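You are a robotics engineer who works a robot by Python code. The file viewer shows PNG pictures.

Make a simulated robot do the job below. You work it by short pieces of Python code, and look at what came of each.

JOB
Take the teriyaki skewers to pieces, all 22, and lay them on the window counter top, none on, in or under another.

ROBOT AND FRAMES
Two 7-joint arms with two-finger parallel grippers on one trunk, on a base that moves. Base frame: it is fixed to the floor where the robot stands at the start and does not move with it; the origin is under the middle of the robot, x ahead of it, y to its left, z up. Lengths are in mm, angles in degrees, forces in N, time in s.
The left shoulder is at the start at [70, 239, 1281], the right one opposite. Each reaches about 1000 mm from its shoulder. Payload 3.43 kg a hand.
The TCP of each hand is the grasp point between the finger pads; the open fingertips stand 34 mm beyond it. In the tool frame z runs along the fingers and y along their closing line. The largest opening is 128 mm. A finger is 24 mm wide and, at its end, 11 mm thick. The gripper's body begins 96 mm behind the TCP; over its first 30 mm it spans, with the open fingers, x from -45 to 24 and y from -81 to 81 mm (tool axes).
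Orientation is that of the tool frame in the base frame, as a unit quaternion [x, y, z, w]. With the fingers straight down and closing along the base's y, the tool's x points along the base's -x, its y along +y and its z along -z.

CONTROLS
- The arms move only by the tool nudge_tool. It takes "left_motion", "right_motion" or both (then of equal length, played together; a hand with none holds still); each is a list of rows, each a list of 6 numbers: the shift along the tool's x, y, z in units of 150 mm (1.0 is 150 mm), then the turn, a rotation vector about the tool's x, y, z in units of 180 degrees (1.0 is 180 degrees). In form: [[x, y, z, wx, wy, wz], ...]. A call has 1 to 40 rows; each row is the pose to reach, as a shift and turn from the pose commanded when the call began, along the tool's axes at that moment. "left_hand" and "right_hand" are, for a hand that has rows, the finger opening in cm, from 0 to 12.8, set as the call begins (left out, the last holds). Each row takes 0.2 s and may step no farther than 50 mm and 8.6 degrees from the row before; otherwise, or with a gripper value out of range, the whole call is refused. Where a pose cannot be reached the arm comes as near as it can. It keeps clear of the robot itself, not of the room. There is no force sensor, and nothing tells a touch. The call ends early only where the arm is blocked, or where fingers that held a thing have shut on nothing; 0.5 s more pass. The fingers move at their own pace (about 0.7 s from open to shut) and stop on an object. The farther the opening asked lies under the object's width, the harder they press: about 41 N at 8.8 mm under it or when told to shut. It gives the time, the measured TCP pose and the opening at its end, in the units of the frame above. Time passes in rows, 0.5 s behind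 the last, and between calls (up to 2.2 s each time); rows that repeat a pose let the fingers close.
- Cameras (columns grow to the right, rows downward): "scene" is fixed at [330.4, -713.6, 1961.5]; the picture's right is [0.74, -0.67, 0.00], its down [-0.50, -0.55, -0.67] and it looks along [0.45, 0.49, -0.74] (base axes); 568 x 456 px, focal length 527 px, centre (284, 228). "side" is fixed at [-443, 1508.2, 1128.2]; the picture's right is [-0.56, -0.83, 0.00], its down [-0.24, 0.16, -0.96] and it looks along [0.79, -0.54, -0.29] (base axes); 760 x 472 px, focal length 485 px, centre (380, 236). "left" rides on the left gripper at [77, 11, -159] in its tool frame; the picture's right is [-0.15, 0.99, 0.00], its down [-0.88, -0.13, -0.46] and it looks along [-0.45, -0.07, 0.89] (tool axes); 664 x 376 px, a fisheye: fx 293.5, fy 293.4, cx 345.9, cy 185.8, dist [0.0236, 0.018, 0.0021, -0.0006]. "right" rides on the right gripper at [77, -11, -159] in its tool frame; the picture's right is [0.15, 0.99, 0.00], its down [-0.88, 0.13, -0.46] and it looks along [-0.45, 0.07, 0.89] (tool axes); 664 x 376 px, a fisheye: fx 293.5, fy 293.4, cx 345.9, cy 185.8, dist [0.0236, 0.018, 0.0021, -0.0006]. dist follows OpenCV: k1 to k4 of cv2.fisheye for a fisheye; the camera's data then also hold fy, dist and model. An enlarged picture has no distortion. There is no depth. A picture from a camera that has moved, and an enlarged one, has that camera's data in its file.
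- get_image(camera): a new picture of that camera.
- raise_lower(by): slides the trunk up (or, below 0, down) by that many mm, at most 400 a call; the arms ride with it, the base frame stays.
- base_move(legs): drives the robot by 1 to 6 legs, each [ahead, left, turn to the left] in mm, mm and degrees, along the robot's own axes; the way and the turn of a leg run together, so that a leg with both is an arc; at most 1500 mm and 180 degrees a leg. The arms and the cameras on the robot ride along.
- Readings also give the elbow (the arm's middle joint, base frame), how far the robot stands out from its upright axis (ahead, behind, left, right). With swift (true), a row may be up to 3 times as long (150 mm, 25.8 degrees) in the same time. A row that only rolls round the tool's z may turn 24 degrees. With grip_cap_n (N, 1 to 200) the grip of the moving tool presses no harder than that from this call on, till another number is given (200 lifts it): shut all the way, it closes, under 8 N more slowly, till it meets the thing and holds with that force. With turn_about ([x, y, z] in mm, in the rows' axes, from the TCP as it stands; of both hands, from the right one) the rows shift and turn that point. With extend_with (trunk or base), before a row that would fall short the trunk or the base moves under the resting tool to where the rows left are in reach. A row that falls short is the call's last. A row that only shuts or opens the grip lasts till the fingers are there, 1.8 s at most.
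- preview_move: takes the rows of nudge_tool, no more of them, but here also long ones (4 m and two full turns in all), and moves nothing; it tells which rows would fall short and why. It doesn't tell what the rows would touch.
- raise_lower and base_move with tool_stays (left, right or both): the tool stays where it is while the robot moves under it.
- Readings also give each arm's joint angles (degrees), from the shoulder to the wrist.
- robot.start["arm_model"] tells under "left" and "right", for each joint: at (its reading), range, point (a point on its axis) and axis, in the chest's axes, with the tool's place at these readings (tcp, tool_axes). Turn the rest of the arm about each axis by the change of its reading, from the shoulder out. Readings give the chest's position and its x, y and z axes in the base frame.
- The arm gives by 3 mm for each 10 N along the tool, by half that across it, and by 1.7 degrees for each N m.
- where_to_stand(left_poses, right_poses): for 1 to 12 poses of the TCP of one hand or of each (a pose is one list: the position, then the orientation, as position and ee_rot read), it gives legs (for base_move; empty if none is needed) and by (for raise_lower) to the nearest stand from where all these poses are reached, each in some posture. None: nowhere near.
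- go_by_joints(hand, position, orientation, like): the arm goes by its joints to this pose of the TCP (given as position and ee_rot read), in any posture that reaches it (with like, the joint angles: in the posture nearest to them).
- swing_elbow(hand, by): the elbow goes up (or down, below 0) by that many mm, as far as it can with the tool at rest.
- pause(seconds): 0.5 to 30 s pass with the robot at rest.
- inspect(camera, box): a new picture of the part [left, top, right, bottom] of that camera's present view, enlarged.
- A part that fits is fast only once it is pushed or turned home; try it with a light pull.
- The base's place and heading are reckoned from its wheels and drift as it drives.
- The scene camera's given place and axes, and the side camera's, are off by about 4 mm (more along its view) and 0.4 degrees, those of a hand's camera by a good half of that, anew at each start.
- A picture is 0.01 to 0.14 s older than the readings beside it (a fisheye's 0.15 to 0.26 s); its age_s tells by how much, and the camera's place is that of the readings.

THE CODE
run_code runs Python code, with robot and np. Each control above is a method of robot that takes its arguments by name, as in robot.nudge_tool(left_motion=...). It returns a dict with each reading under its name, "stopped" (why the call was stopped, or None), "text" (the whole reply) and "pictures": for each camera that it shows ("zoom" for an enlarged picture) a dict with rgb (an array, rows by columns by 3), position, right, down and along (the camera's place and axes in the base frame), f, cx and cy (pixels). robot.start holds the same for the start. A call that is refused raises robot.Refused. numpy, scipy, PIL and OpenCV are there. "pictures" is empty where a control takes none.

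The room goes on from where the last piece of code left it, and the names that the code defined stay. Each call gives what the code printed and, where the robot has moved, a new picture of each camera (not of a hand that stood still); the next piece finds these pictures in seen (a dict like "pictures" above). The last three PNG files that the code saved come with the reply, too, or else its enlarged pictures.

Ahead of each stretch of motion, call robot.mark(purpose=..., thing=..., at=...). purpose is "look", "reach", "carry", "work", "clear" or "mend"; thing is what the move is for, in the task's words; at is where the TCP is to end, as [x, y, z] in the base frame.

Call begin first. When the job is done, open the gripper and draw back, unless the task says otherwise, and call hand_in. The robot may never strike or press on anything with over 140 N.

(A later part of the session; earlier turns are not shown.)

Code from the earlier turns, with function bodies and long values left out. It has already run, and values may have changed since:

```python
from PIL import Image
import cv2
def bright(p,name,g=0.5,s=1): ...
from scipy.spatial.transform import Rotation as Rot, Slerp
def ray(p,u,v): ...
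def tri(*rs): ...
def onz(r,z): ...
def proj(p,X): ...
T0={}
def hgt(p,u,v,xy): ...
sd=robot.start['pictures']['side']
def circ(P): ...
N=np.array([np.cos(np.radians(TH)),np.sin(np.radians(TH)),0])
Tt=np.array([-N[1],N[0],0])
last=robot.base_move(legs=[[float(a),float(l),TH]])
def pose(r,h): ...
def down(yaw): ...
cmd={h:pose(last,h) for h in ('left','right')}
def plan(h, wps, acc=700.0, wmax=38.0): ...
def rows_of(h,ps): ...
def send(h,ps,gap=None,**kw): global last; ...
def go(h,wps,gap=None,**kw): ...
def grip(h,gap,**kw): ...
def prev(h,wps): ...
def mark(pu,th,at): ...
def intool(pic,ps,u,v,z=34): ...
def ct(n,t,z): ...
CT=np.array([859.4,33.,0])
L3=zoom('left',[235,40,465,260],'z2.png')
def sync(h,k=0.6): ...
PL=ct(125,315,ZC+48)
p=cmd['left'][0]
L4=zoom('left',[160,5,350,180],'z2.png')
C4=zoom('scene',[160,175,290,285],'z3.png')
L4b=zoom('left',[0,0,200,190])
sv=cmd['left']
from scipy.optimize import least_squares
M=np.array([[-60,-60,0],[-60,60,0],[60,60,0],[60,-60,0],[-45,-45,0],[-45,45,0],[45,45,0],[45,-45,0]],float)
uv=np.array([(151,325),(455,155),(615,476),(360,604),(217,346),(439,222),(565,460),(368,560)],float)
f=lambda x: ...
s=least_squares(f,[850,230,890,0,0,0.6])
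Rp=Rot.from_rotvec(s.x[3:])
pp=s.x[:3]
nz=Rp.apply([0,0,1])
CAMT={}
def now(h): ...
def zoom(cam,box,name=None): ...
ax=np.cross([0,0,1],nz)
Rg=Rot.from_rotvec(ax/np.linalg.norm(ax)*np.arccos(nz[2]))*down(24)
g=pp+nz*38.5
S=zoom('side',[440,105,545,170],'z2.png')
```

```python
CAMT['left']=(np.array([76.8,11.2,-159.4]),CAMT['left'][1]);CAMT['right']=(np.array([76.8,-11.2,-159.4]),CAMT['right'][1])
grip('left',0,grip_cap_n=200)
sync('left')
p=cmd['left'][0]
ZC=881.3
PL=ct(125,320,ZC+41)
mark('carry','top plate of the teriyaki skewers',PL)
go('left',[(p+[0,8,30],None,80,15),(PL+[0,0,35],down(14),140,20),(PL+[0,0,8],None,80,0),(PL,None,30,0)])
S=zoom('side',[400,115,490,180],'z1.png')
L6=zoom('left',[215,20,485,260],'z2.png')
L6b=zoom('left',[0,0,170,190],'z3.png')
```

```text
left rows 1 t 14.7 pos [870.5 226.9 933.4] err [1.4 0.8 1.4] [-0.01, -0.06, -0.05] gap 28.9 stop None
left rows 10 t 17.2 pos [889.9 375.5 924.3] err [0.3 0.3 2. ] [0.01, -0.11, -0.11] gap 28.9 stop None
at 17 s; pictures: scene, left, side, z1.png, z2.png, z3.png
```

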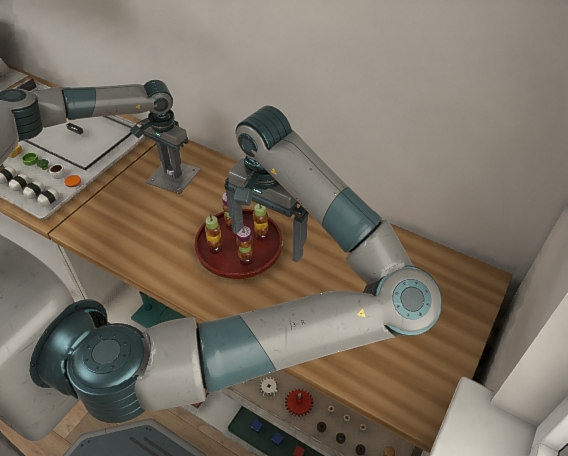

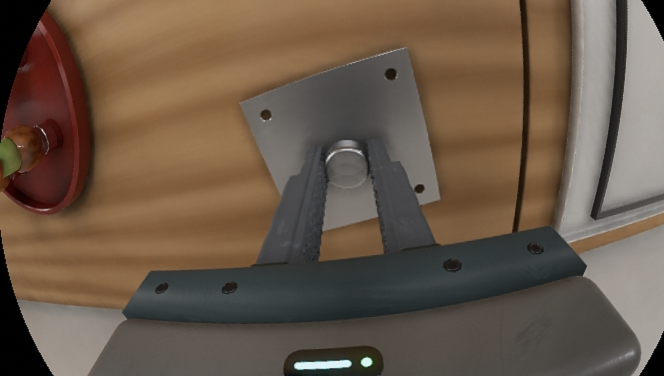

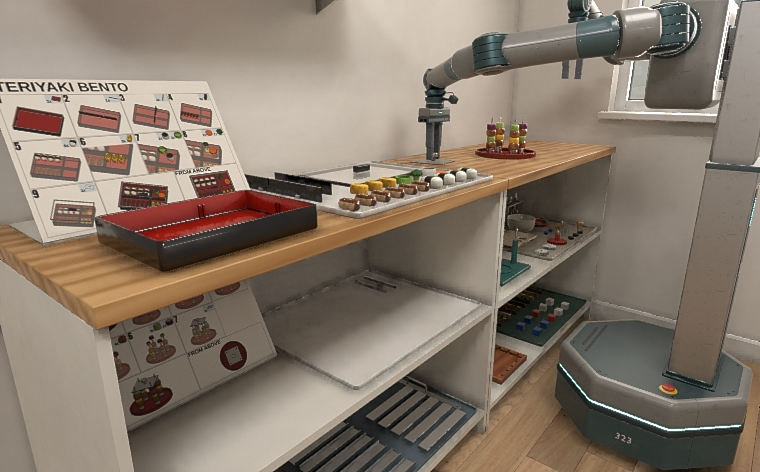

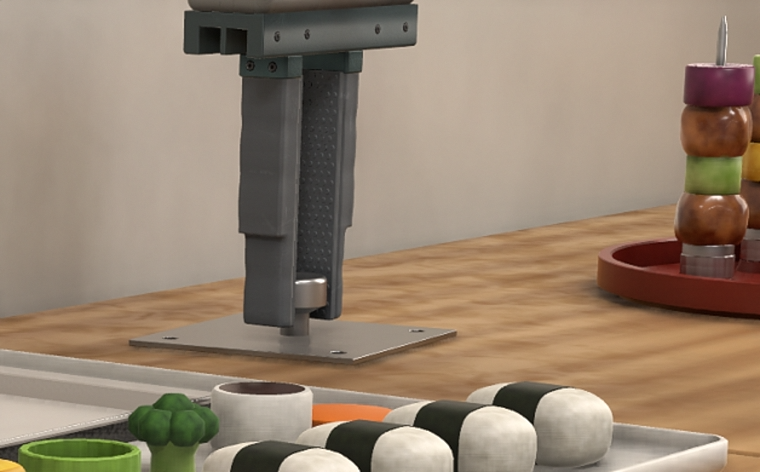

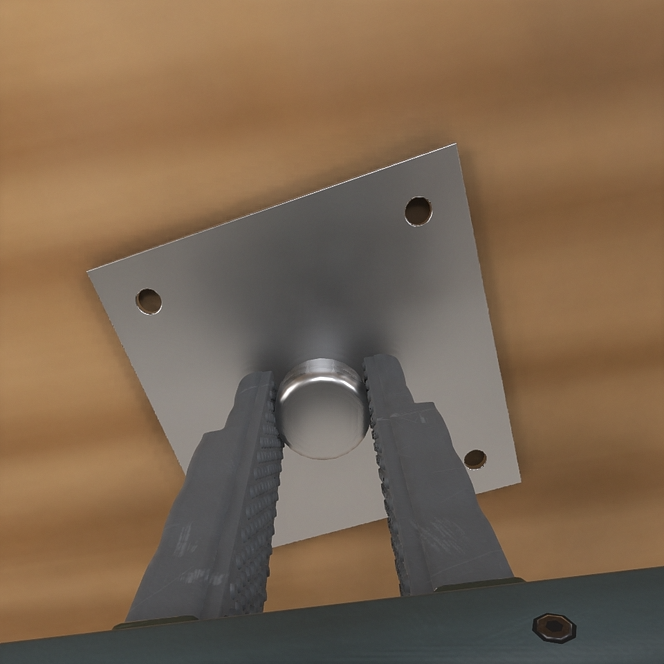

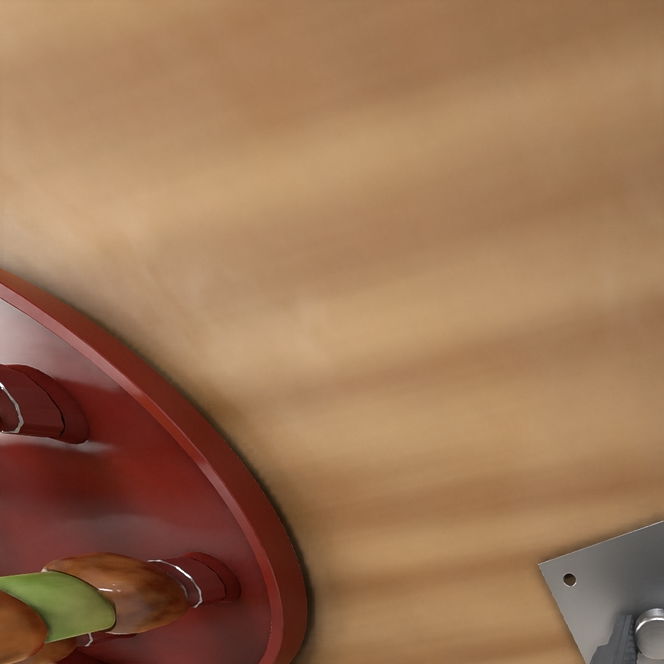

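```python
SY=22.1
def skew():
    R=Rot.from_euler('z',SY,degrees=True);a=45.3
    return {k:CP+R.apply([x*a,y*a,0]) for k,(x,y) in dict(A=(1,1),B=(1,-1),C=(-1,-1),D=(-1,1)).items()}
CP=CT.copy();SK=skew();print(SK)
ZB=[983.,956.5,936.5,910.5];ZTIP=1029.
up=lambda z:np.array([0,0,z],float)
def atz(p,z):return np.array([p[0],p[1],z],float)
def via(sk,pl,z):
    ts=(sk-CT)@Tt;tp=(pl-CT)@Tt;tv=min(tp-15,max(150,0.5*(tp+50)-15))
    return atz(sk+(pl-sk)*(tv-ts)/(tp-ts),z)
def release(thing,gap=54):
    mark('clear',thing,cmd['left'][0]);grip('left',gap)
def reach(k,lv,thing,yaw=20,off=(0,0,0)):
    p=cmd['left'][0];g=atz(SK[k],ZB[lv]+37.5)+off
    mark('reach',thing,g)
    go('left',[(p+up(70),None,200,35),(via(g,p,1095),down(yaw),230,60),(atz(g,1095),None,220,24),(g+up(14),None,150,0),(g,None,70,0)])
    sync('left')
def check(k,name='z1.png'):
    L=zoom('left',[255,70,445,270]);im=L['rgb'].copy();p,R=L['pose']
    for z,c in ((ZTIP,(255,0,0)),):
        u,v=proj(L,atz(SK[k],z))[0];cv2.circle(im,(int(round(u)),int(round(v))),7,c,1)
    for z in np.arange(34,p[2]-ZTIP,-10).tolist()+[p[2]-ZTIP]:
        u,v=proj(L,p+R.apply([0,0,z]))[0];cv2.circle(im,(int(round(u)),int(round(v))),2,(0,255,255),-1)
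    S=zoom('side',[472,100,542,165]);b=cv2.resize(S['rgb'][:,110:650],(760,664))
    Image.fromarray(np.hstack([im,b])).save(name);return L
sync('left')
release('top plate of the teriyaki skewers')
reach('D',0,'leek on the near-left skewer')
L=check('D')
La=zoom('left',[120,30,470,290],'z2.png')
```

```text
{'A': array([884.3,  92. ,   0. ]), 'B': array([918.4,   8.1,   0. ]), 'C': array([834.5, -26. ,   0. ]), 'D': array([800.4,  57.9,   0. ])}
left rows 1 t 17.8 pos [889.4 375.6 923.1] err [-0.4  0.2 -0.4] [-0.1, -0.09, 0.04] gap 54.1 stop None
left rows 13 t 21.0 pos [ 800.5   57.1 1019.5] err [ 0.1 -0.8 -1. ] [0.25, -0.07, 0.17] gap 54.1 stop None
at 21 s; pictures: scene, left, side, z1.png, z2.png
```

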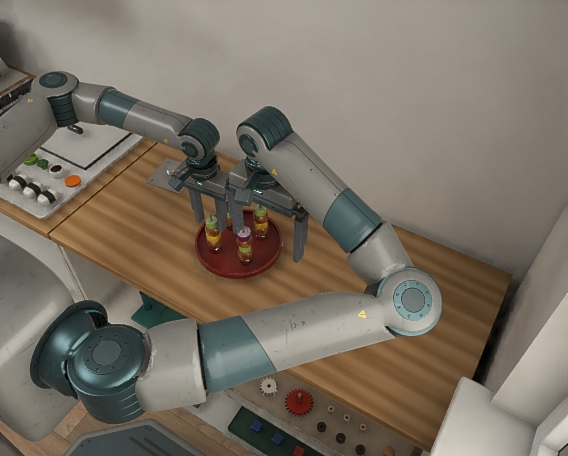

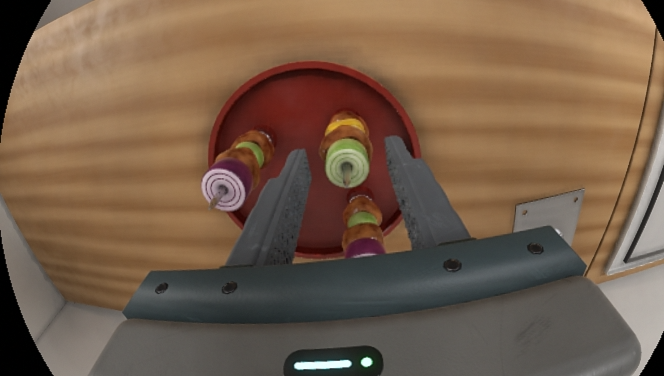

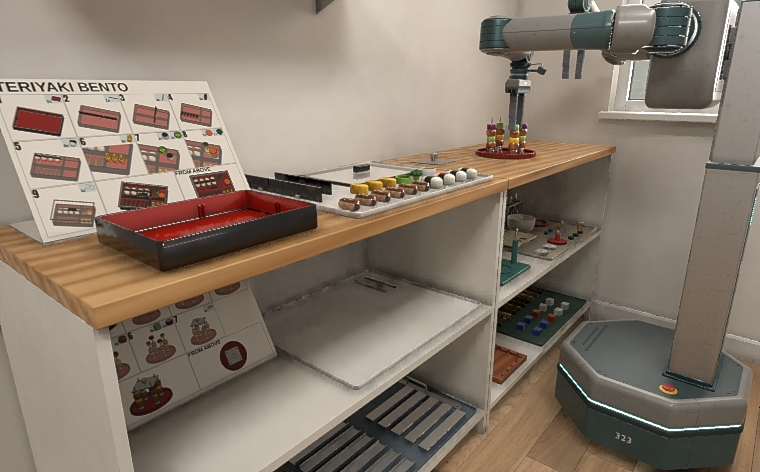

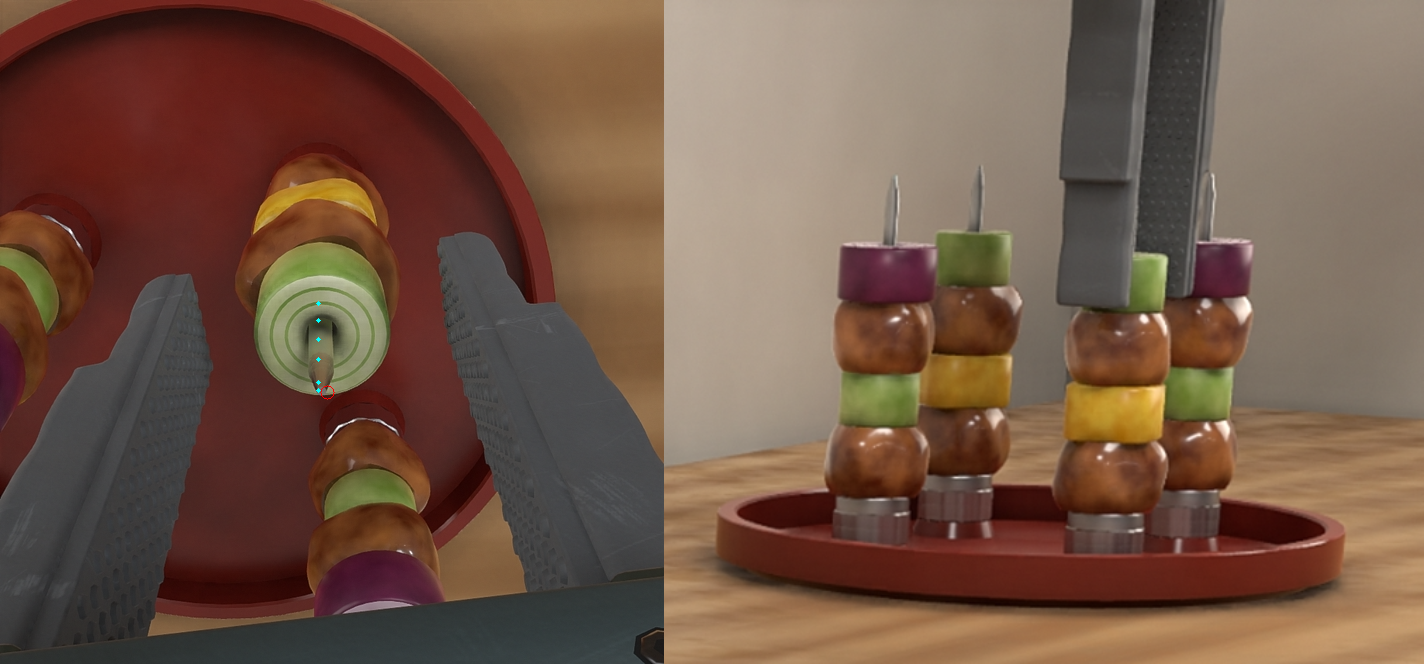

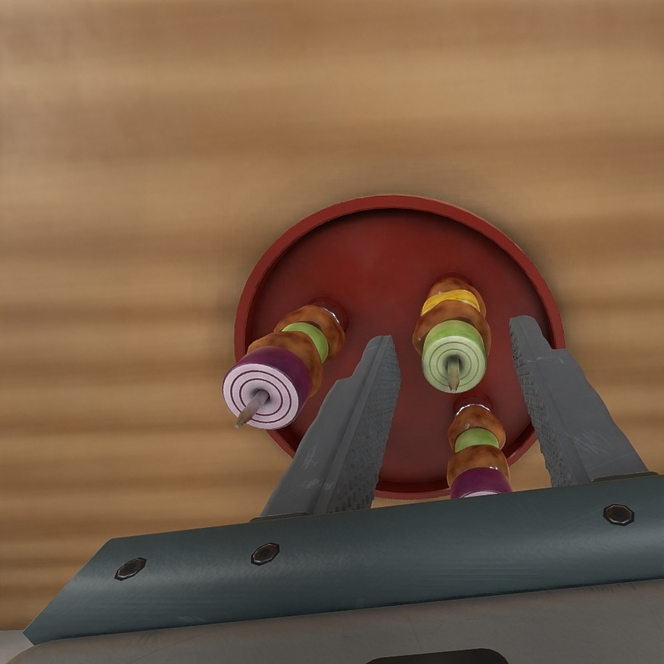

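```python
SPOTS=[ct(n,t,0) for t in (385,315,245,175) for n in (0,-58,-116,-174)]
grip('left',0,grip_cap_n=25)
p=cmd['left'][0];pl=atz(SPOTS[0],ZC+37.5)
mark('carry','leek from the near-left skewer',pl)
go('left',[(p+up(16),None,50,0)])
L=check('D')
```

```text
left rows 1 t 22.7 pos [ 801.5   57.2 1018.6] err [ 1.  -0.2 -1.3] [0.06, -0.07, 0.12] gap 26.5 stop None
left rows 2 t 23.7 pos [ 801.2   56.4 1034.8] err [ 0.7 -1.  -1.1] [0.06, -0.07, 0.12] gap 26.5 stop None
at 24 s; pictures: scene, left, side, z1.png
```

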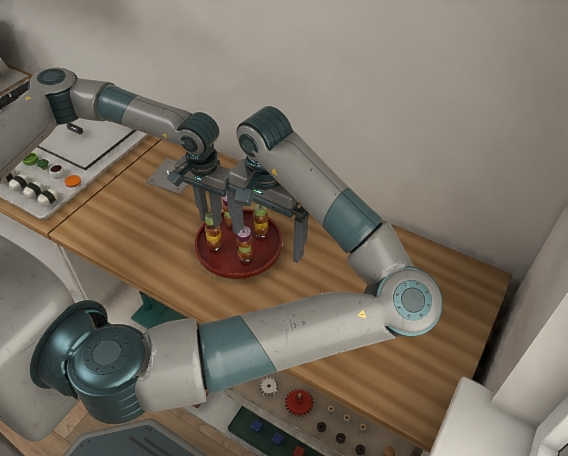

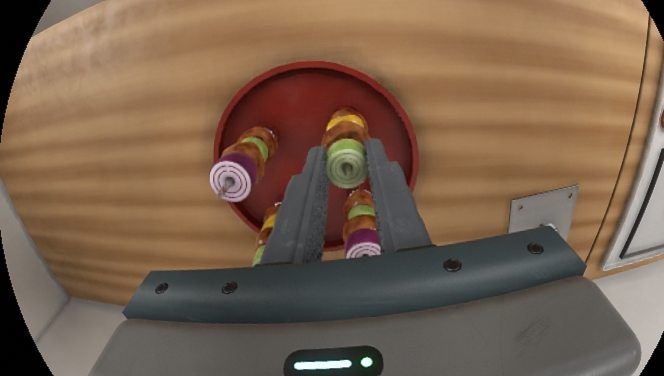

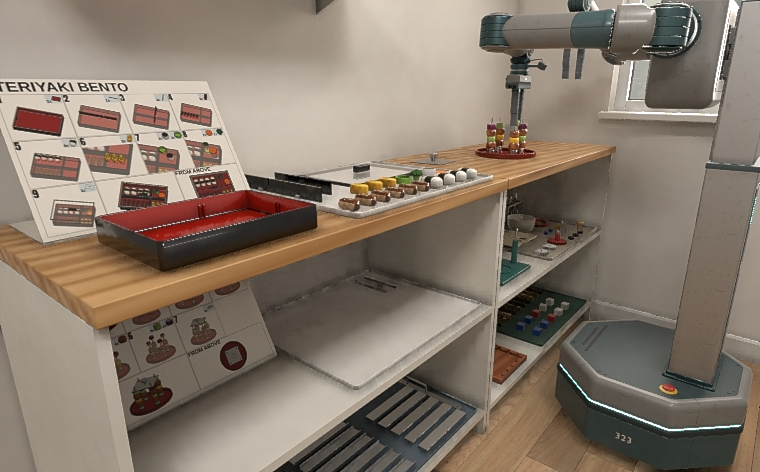

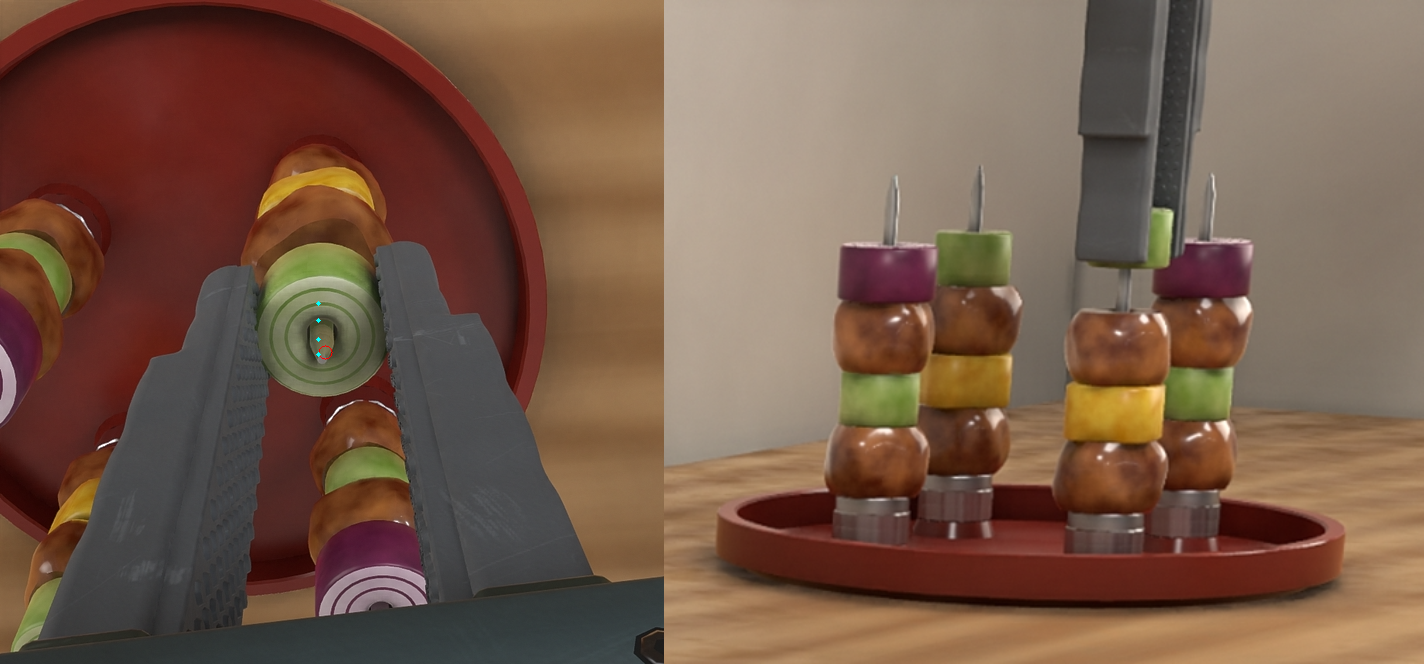

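```python
def carry(spot,thing,dz=37.0,yaw=16.3):
    p=cmd['left'][0];pl=atz(spot,ZC+dz)
    mark('carry',thing,pl)
    go('left',[(atz(p,1102),None,110,20),(via(p,pl,1100),None,200,60),(pl+up(65),down(yaw),210,35),(pl+up(8),None,130,0),(pl,None,35,0)])
def placed(name='z2.png'):
    L=zoom('left',[255,70,445,270]);p=cmd['left'][0]
    u,v=proj(sd,p+up(-25))[0];S=zoom('side',[int(u-35),int(v-30),int(u+35),int(v+30)])
    Image.fromarray(np.hstack([L['rgb'],cv2.resize(S['rgb'][:,110:650],(760,664))])).save(name)
carry(SPOTS[0],'leek from the near-left skewer')
placed()
```

```text
left rows 16 t 27.5 pos [752.  402.4 915.9] err [ 0.7 -0.1 -2.4] [0.24, -0.08, 0.38] gap 26.5 stop None
at 27 s; pictures: scene, left, side, z2.png
```

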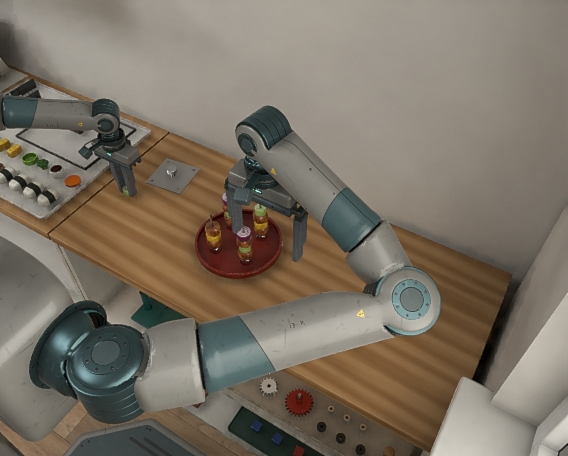

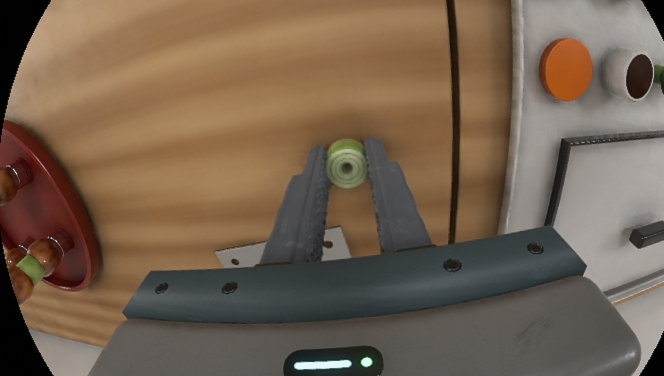

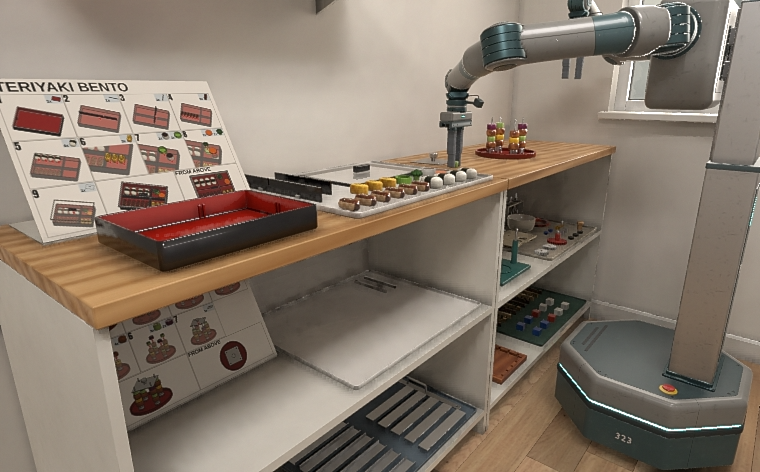

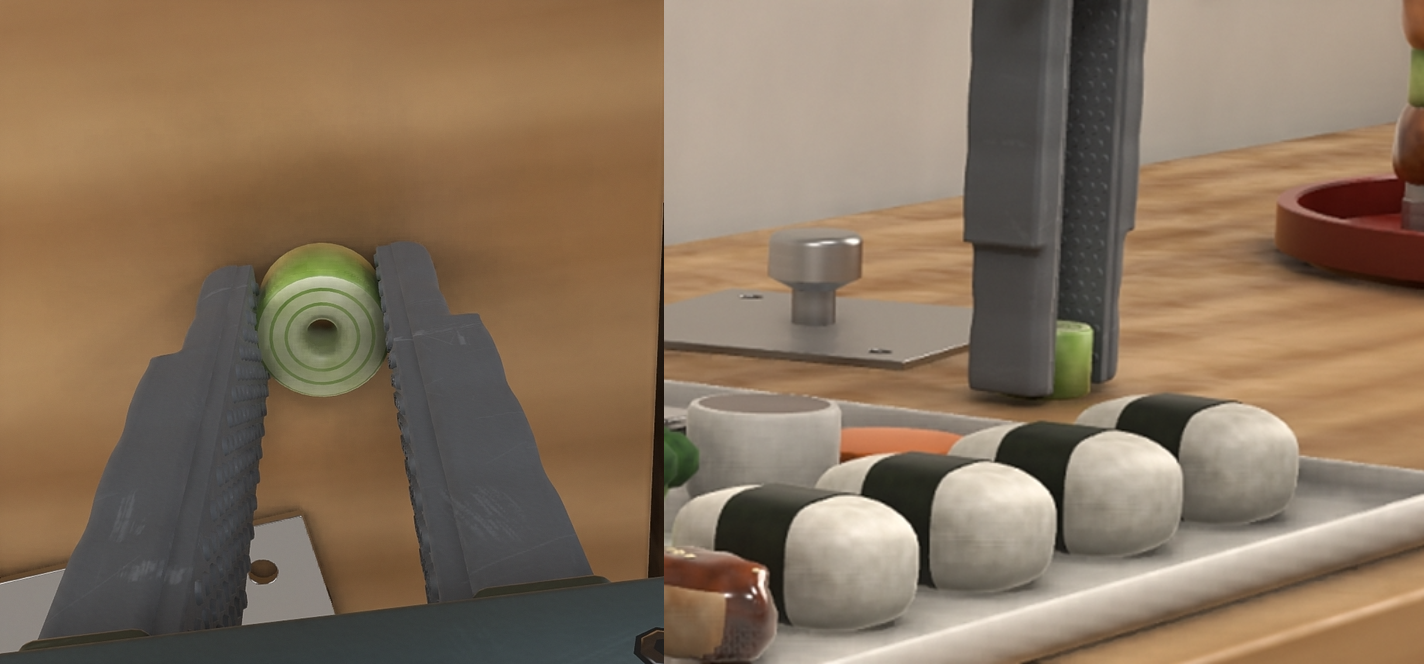

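```python
release('leek from the near-left skewer',56)
placed()
reach('D',1,'upper chicken on the near-left skewer')
L=check('D')
```

```text
left rows 1 t 28.0 pos [752.3 402.2 915.8] err [ 1.  -0.3 -2.5] [0.24, -0.08, 0.38] gap 56.0 stop None
left rows 15 t 31.7 pos [800.1  57.  993.3] err [-0.3 -0.9 -0.7] [-0.07, -0.25, 0.28] gap 56.0 stop None
at 32 s; pictures: scene, left, side, z2.png, z1.png
```

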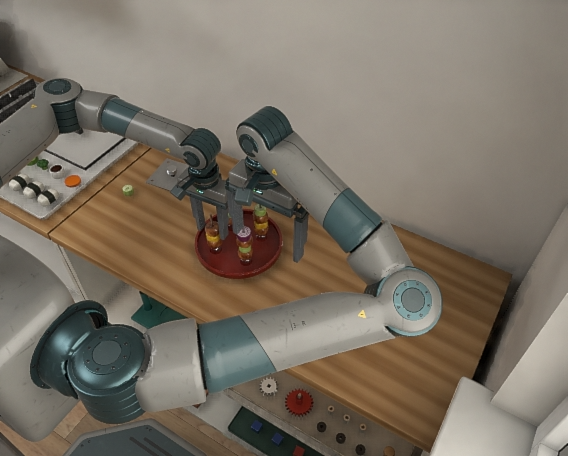

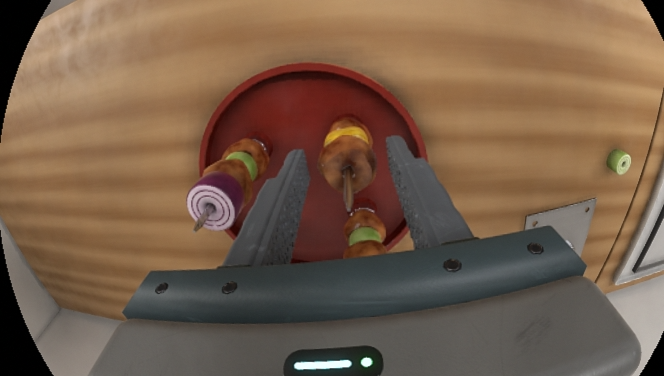

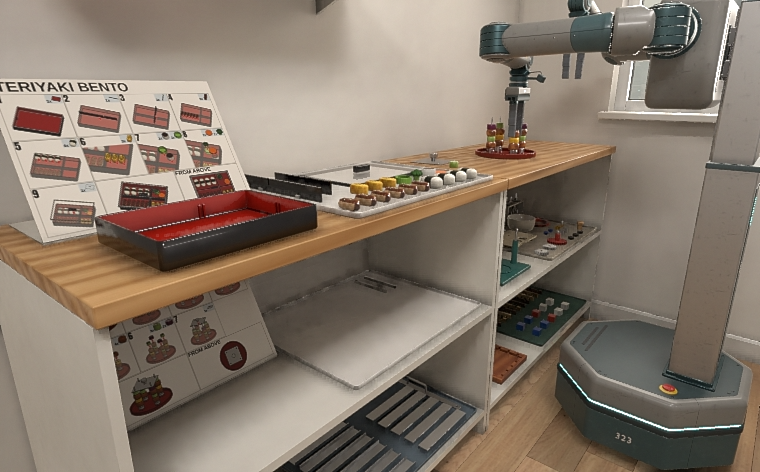

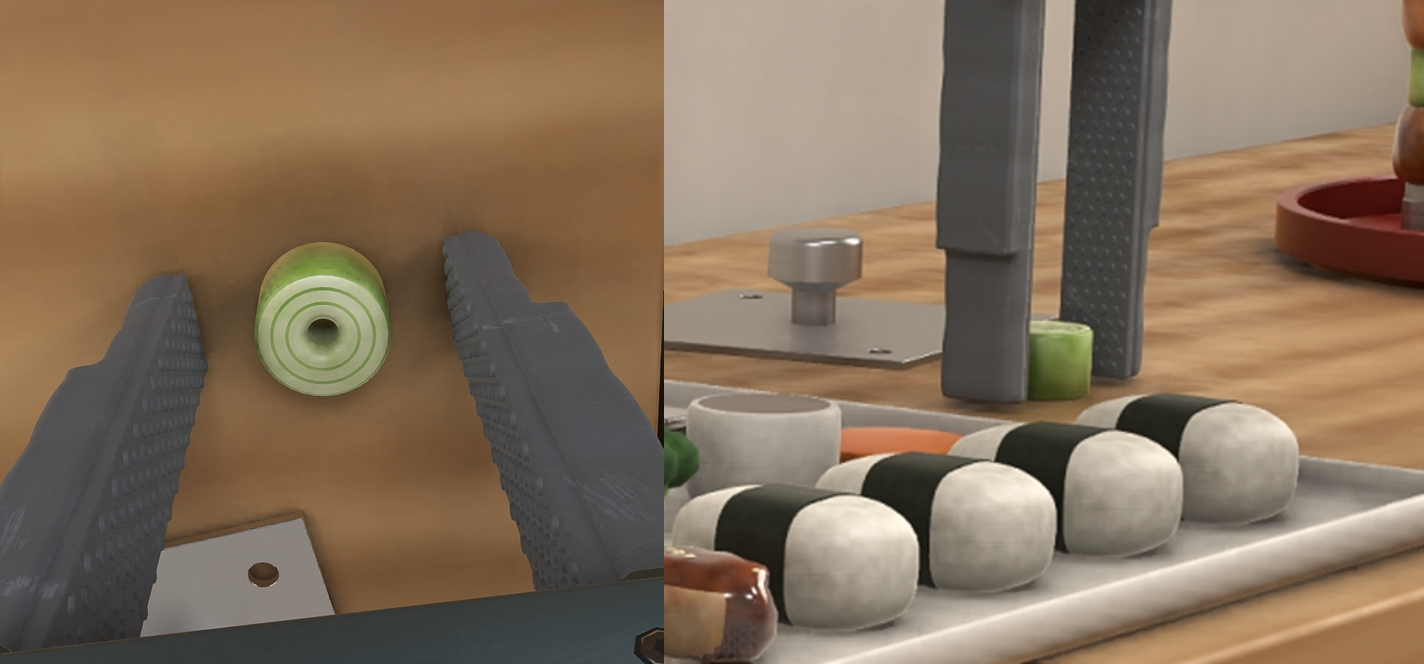

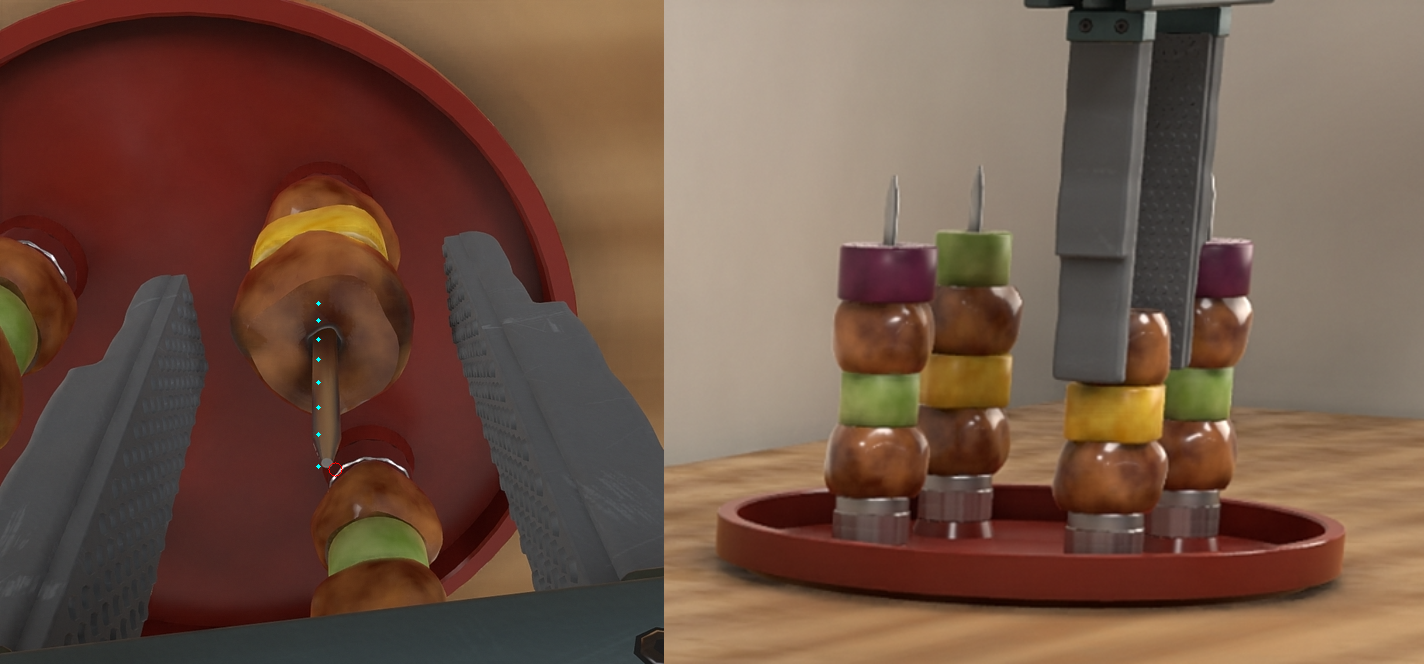

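```python
def topview(pic,c,z,half=40,s=6):
    g=np.arange(-half*s,half*s)/s
    X=np.array([atz(c,z)-a*N-b*Tt for a in g for b in g[[0,-1]]])
    src=proj(pic,[atz(c,z)+a*N+b*Tt for a,b in ((half,half),(half,-half),(-half,-half),(-half,half))]).astype(np.float32)
    n=int(2*half*s);H=cv2.getPerspectiveTransform(src,np.float32([[0,0],[n,0],[n,n],[0,n]]))
    return cv2.warpPerspective(pic['rgb'],H,(n,n),flags=cv2.INTER_CUBIC)
grip('left',0)
carry(SPOTS[1],'upper chicken from the near-left skewer')
placed()
C=zoom('scene',[190,205,250,260])
Image.fromarray(np.hstack([cv2.resize(C['rgb'],(598,480)),topview(C,T0['D'],952.5)])).save('z1.png')
```

```text
left rows 1 t 33.0 pos [800.4  57.5 993.1] err [ 0.2  0.1 -0.5] [0.13, 0.09, 0.2] gap 36.5 stop None
left rows 18 t 37.2 pos [696.9 387.5 915.7] err [ 1.2  1.3 -2.6] [0.11, 0.02, 0.25] gap 36.5 stop None
at 37 s; pictures: scene, left, side, z2.png, z1.png
```

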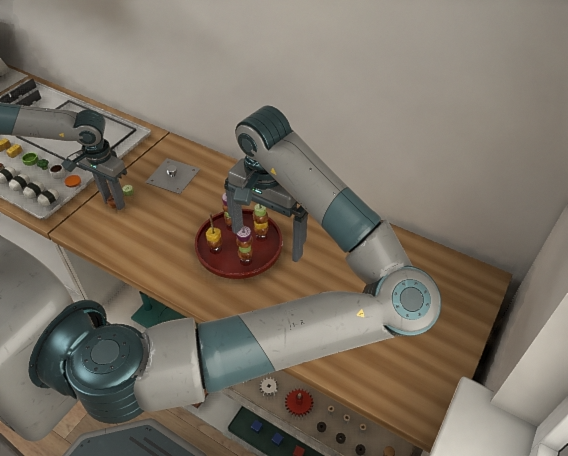

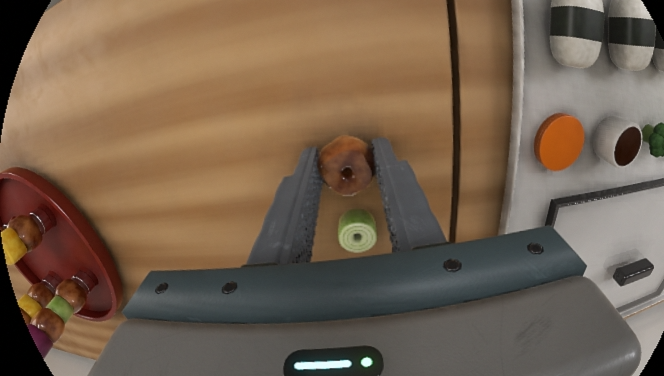

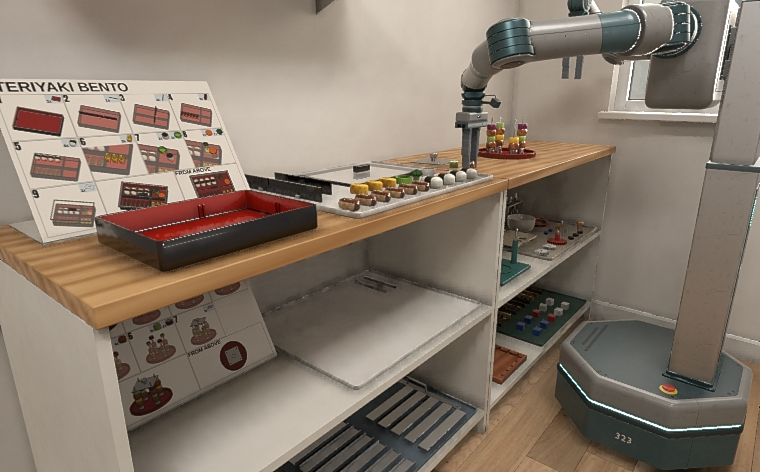

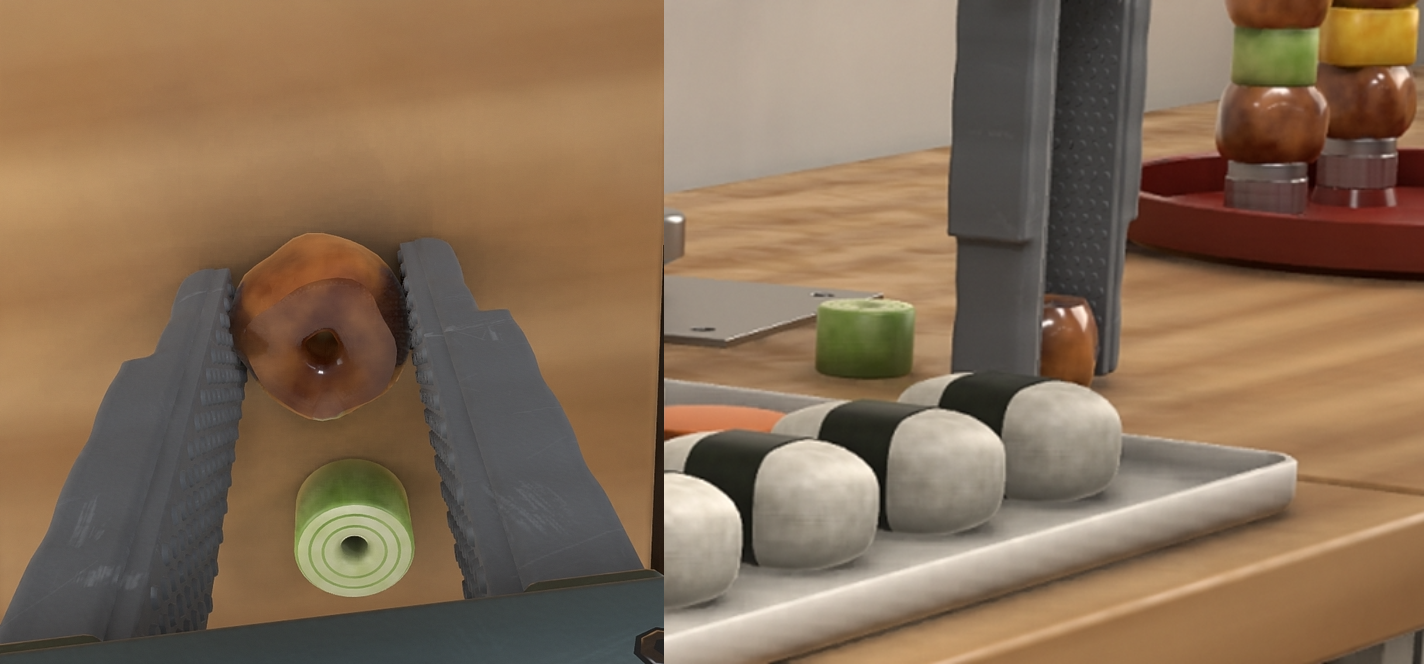

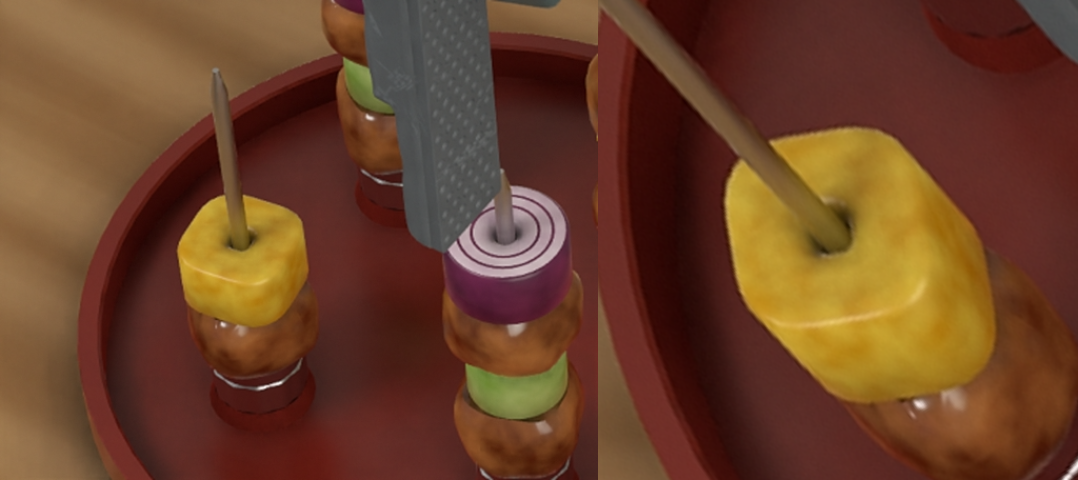

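```python
release('upper chicken from the near-left skewer',54)
reach('D',2,'pineapple on the near-left skewer',yaw=23)
L=check('D')
```

```text
left rows 1 t 38.1 pos [696.9 387.6 915.6] err [ 1.2  1.4 -2.7] [0.1, 0.13, 0.38] gap 53.5 stop None
left rows 15 t 42.1 pos [800.6  58.3 974.2] err [0.2 0.4 0.2] [-0.2, -0.16, 0.32] gap 53.5 stop None
at 42 s; pictures: scene, left, side, z1.png
```

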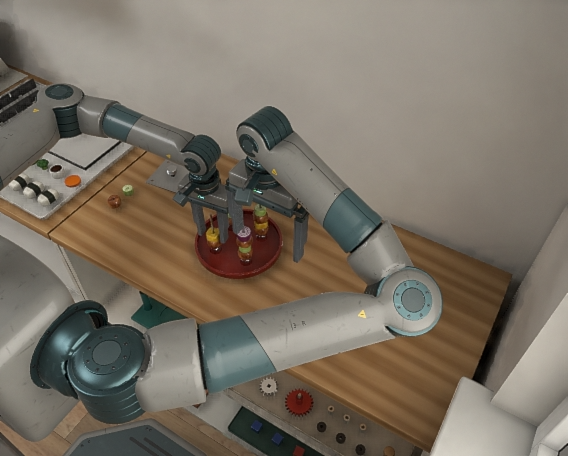

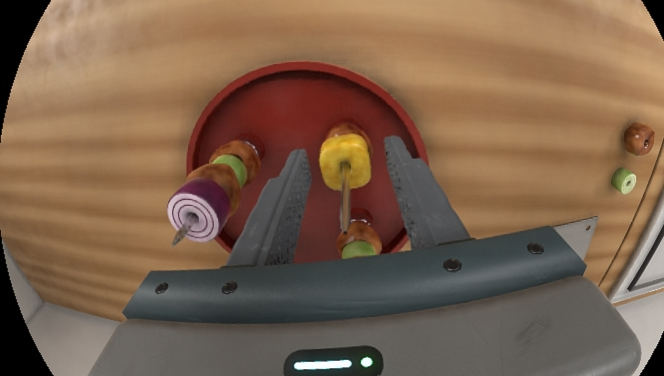

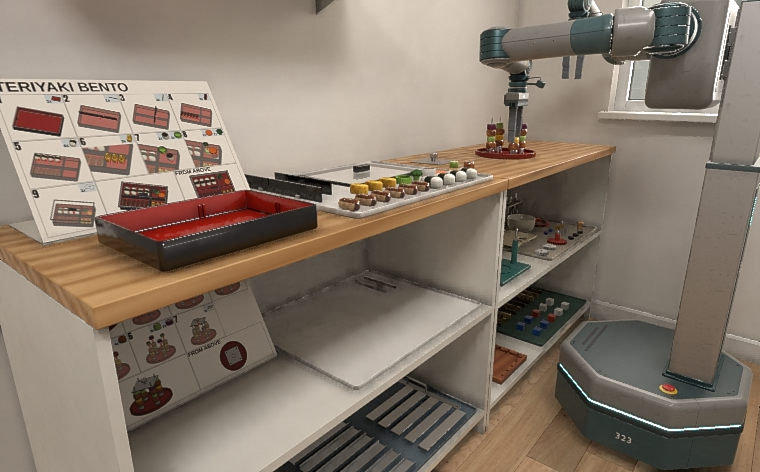

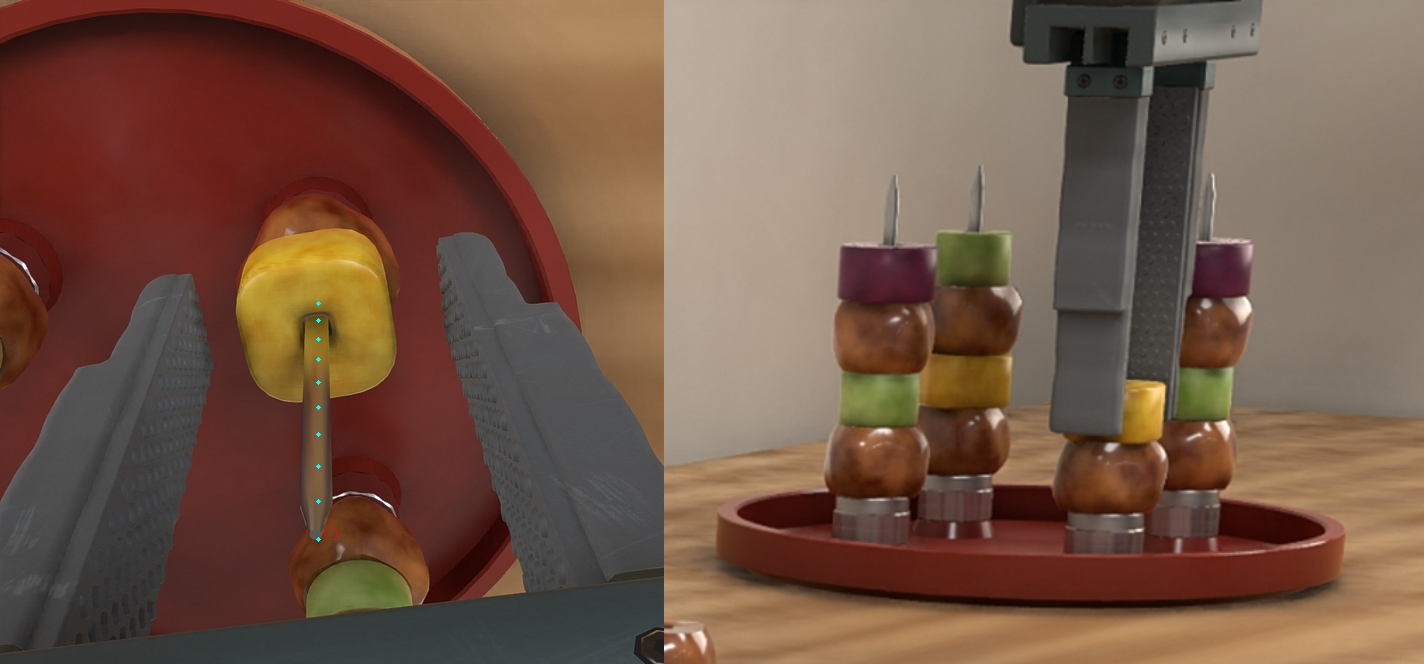

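```python
def move(i,thing):
    grip('left',0);g0=last['left_finger_gap']
    assert 22<g0<42,g0
    carry(SPOTS[i],thing)
    placed()
    assert abs(last['left_finger_gap']-g0)<2.5
    release(thing,54)
SK['D']=SK['D']+[0.2,-0.6,0]
move(2,'pineapple from the near-left skewer')
reach('D',3,'lower chicken on the near-left skewer')
L=check('D')
```

```text
left rows 1 t 43.5 pos [801.7  58.4 975.5] err [1.2 0.2 1.4] [-0.25, -0.13, 0.22] gap 34.0 stop None
left rows 19 t 47.7 pos [640.1 371.9 919.7] err [0.1 1.9 1.4] [-0.15, 0.21, -0.09] gap 34.0 stop None
left rows 1 t 49.0 pos [641.1 371.4 917. ] err [ 1.1  1.4 -1.3] [-0.15, 0.21, -0.09] gap 53.9 stop None
left rows 16 t 53.6 pos [802.4  57.8 949.1] err [1.8 0.5 1.1] [0.11, 0.02, -0.08] gap 53.9 stop None
at 54 s; pictures: scene, left, side, z2.png, z1.png
```

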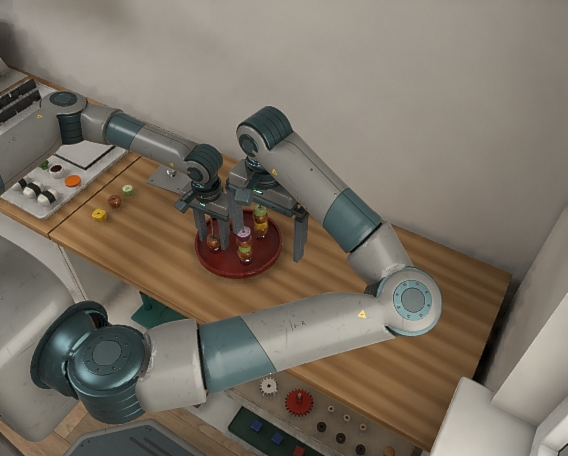

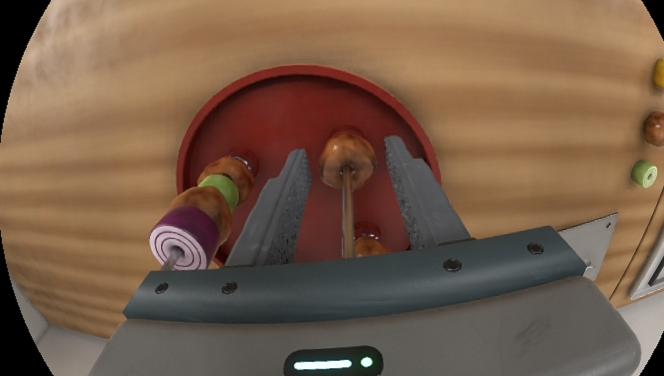

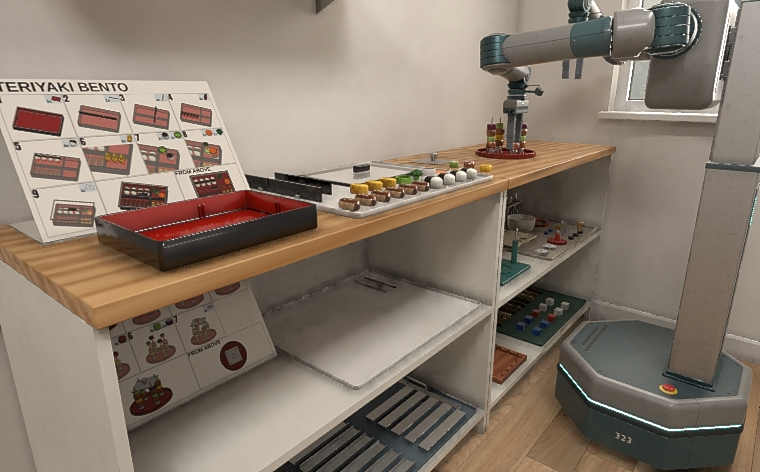

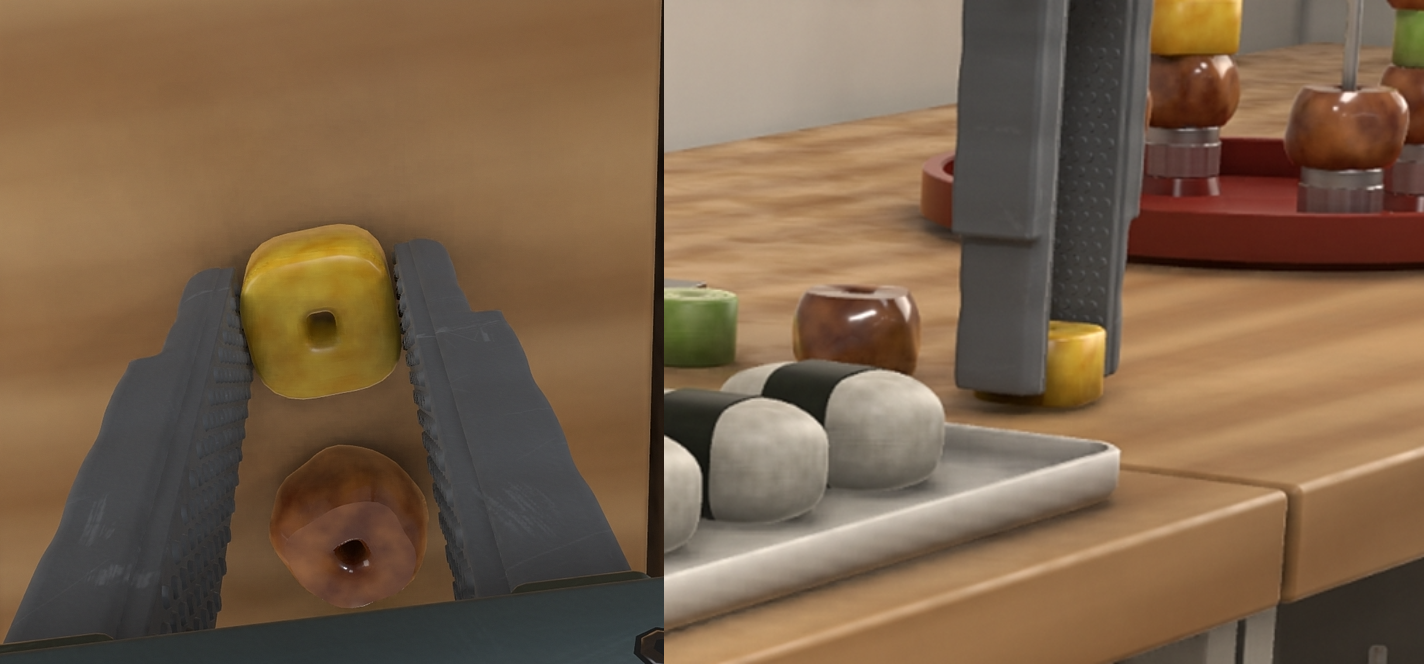

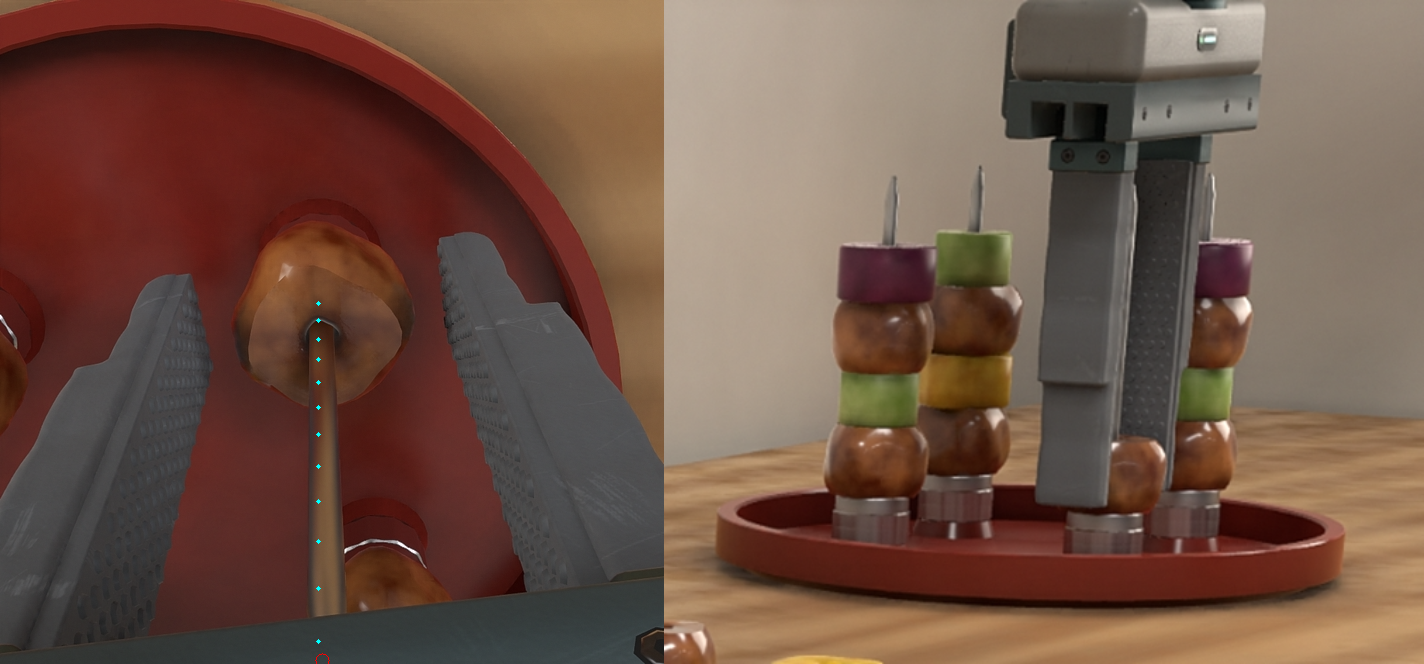

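```python
move(3,'lower chicken from the near-left skewer')
reach('A',0,'red onion on the far-left skewer')
L=check('A')
```

```text
left rows 1 t 54.9 pos [802.2  58.2 949. ] err [0.5 0.6 0.3] [-0.01, -0.12, -0.17] gap 34.6 stop None
left rows 20 t 59.4 pos [583.7 356.5 918.2] err [-0.6  2.8 -0.1] [-0.11, -0.02, 0.25] gap 34.6 stop None
left rows 1 t 61.0 pos [584.4 354.9 916.9] err [ 0.1  1.2 -1.4] [-0.11, -0.02, -0.32] gap 53.8 stop None
left rows 15 t 65.3 pos [ 884.1   90.9 1019. ] err [-0.2 -1.1 -1.5] [0.04, -0.23, 0.28] gap 53.8 stop None
at 65 s; pictures: scene, left, side, z2.png, z1.png
```

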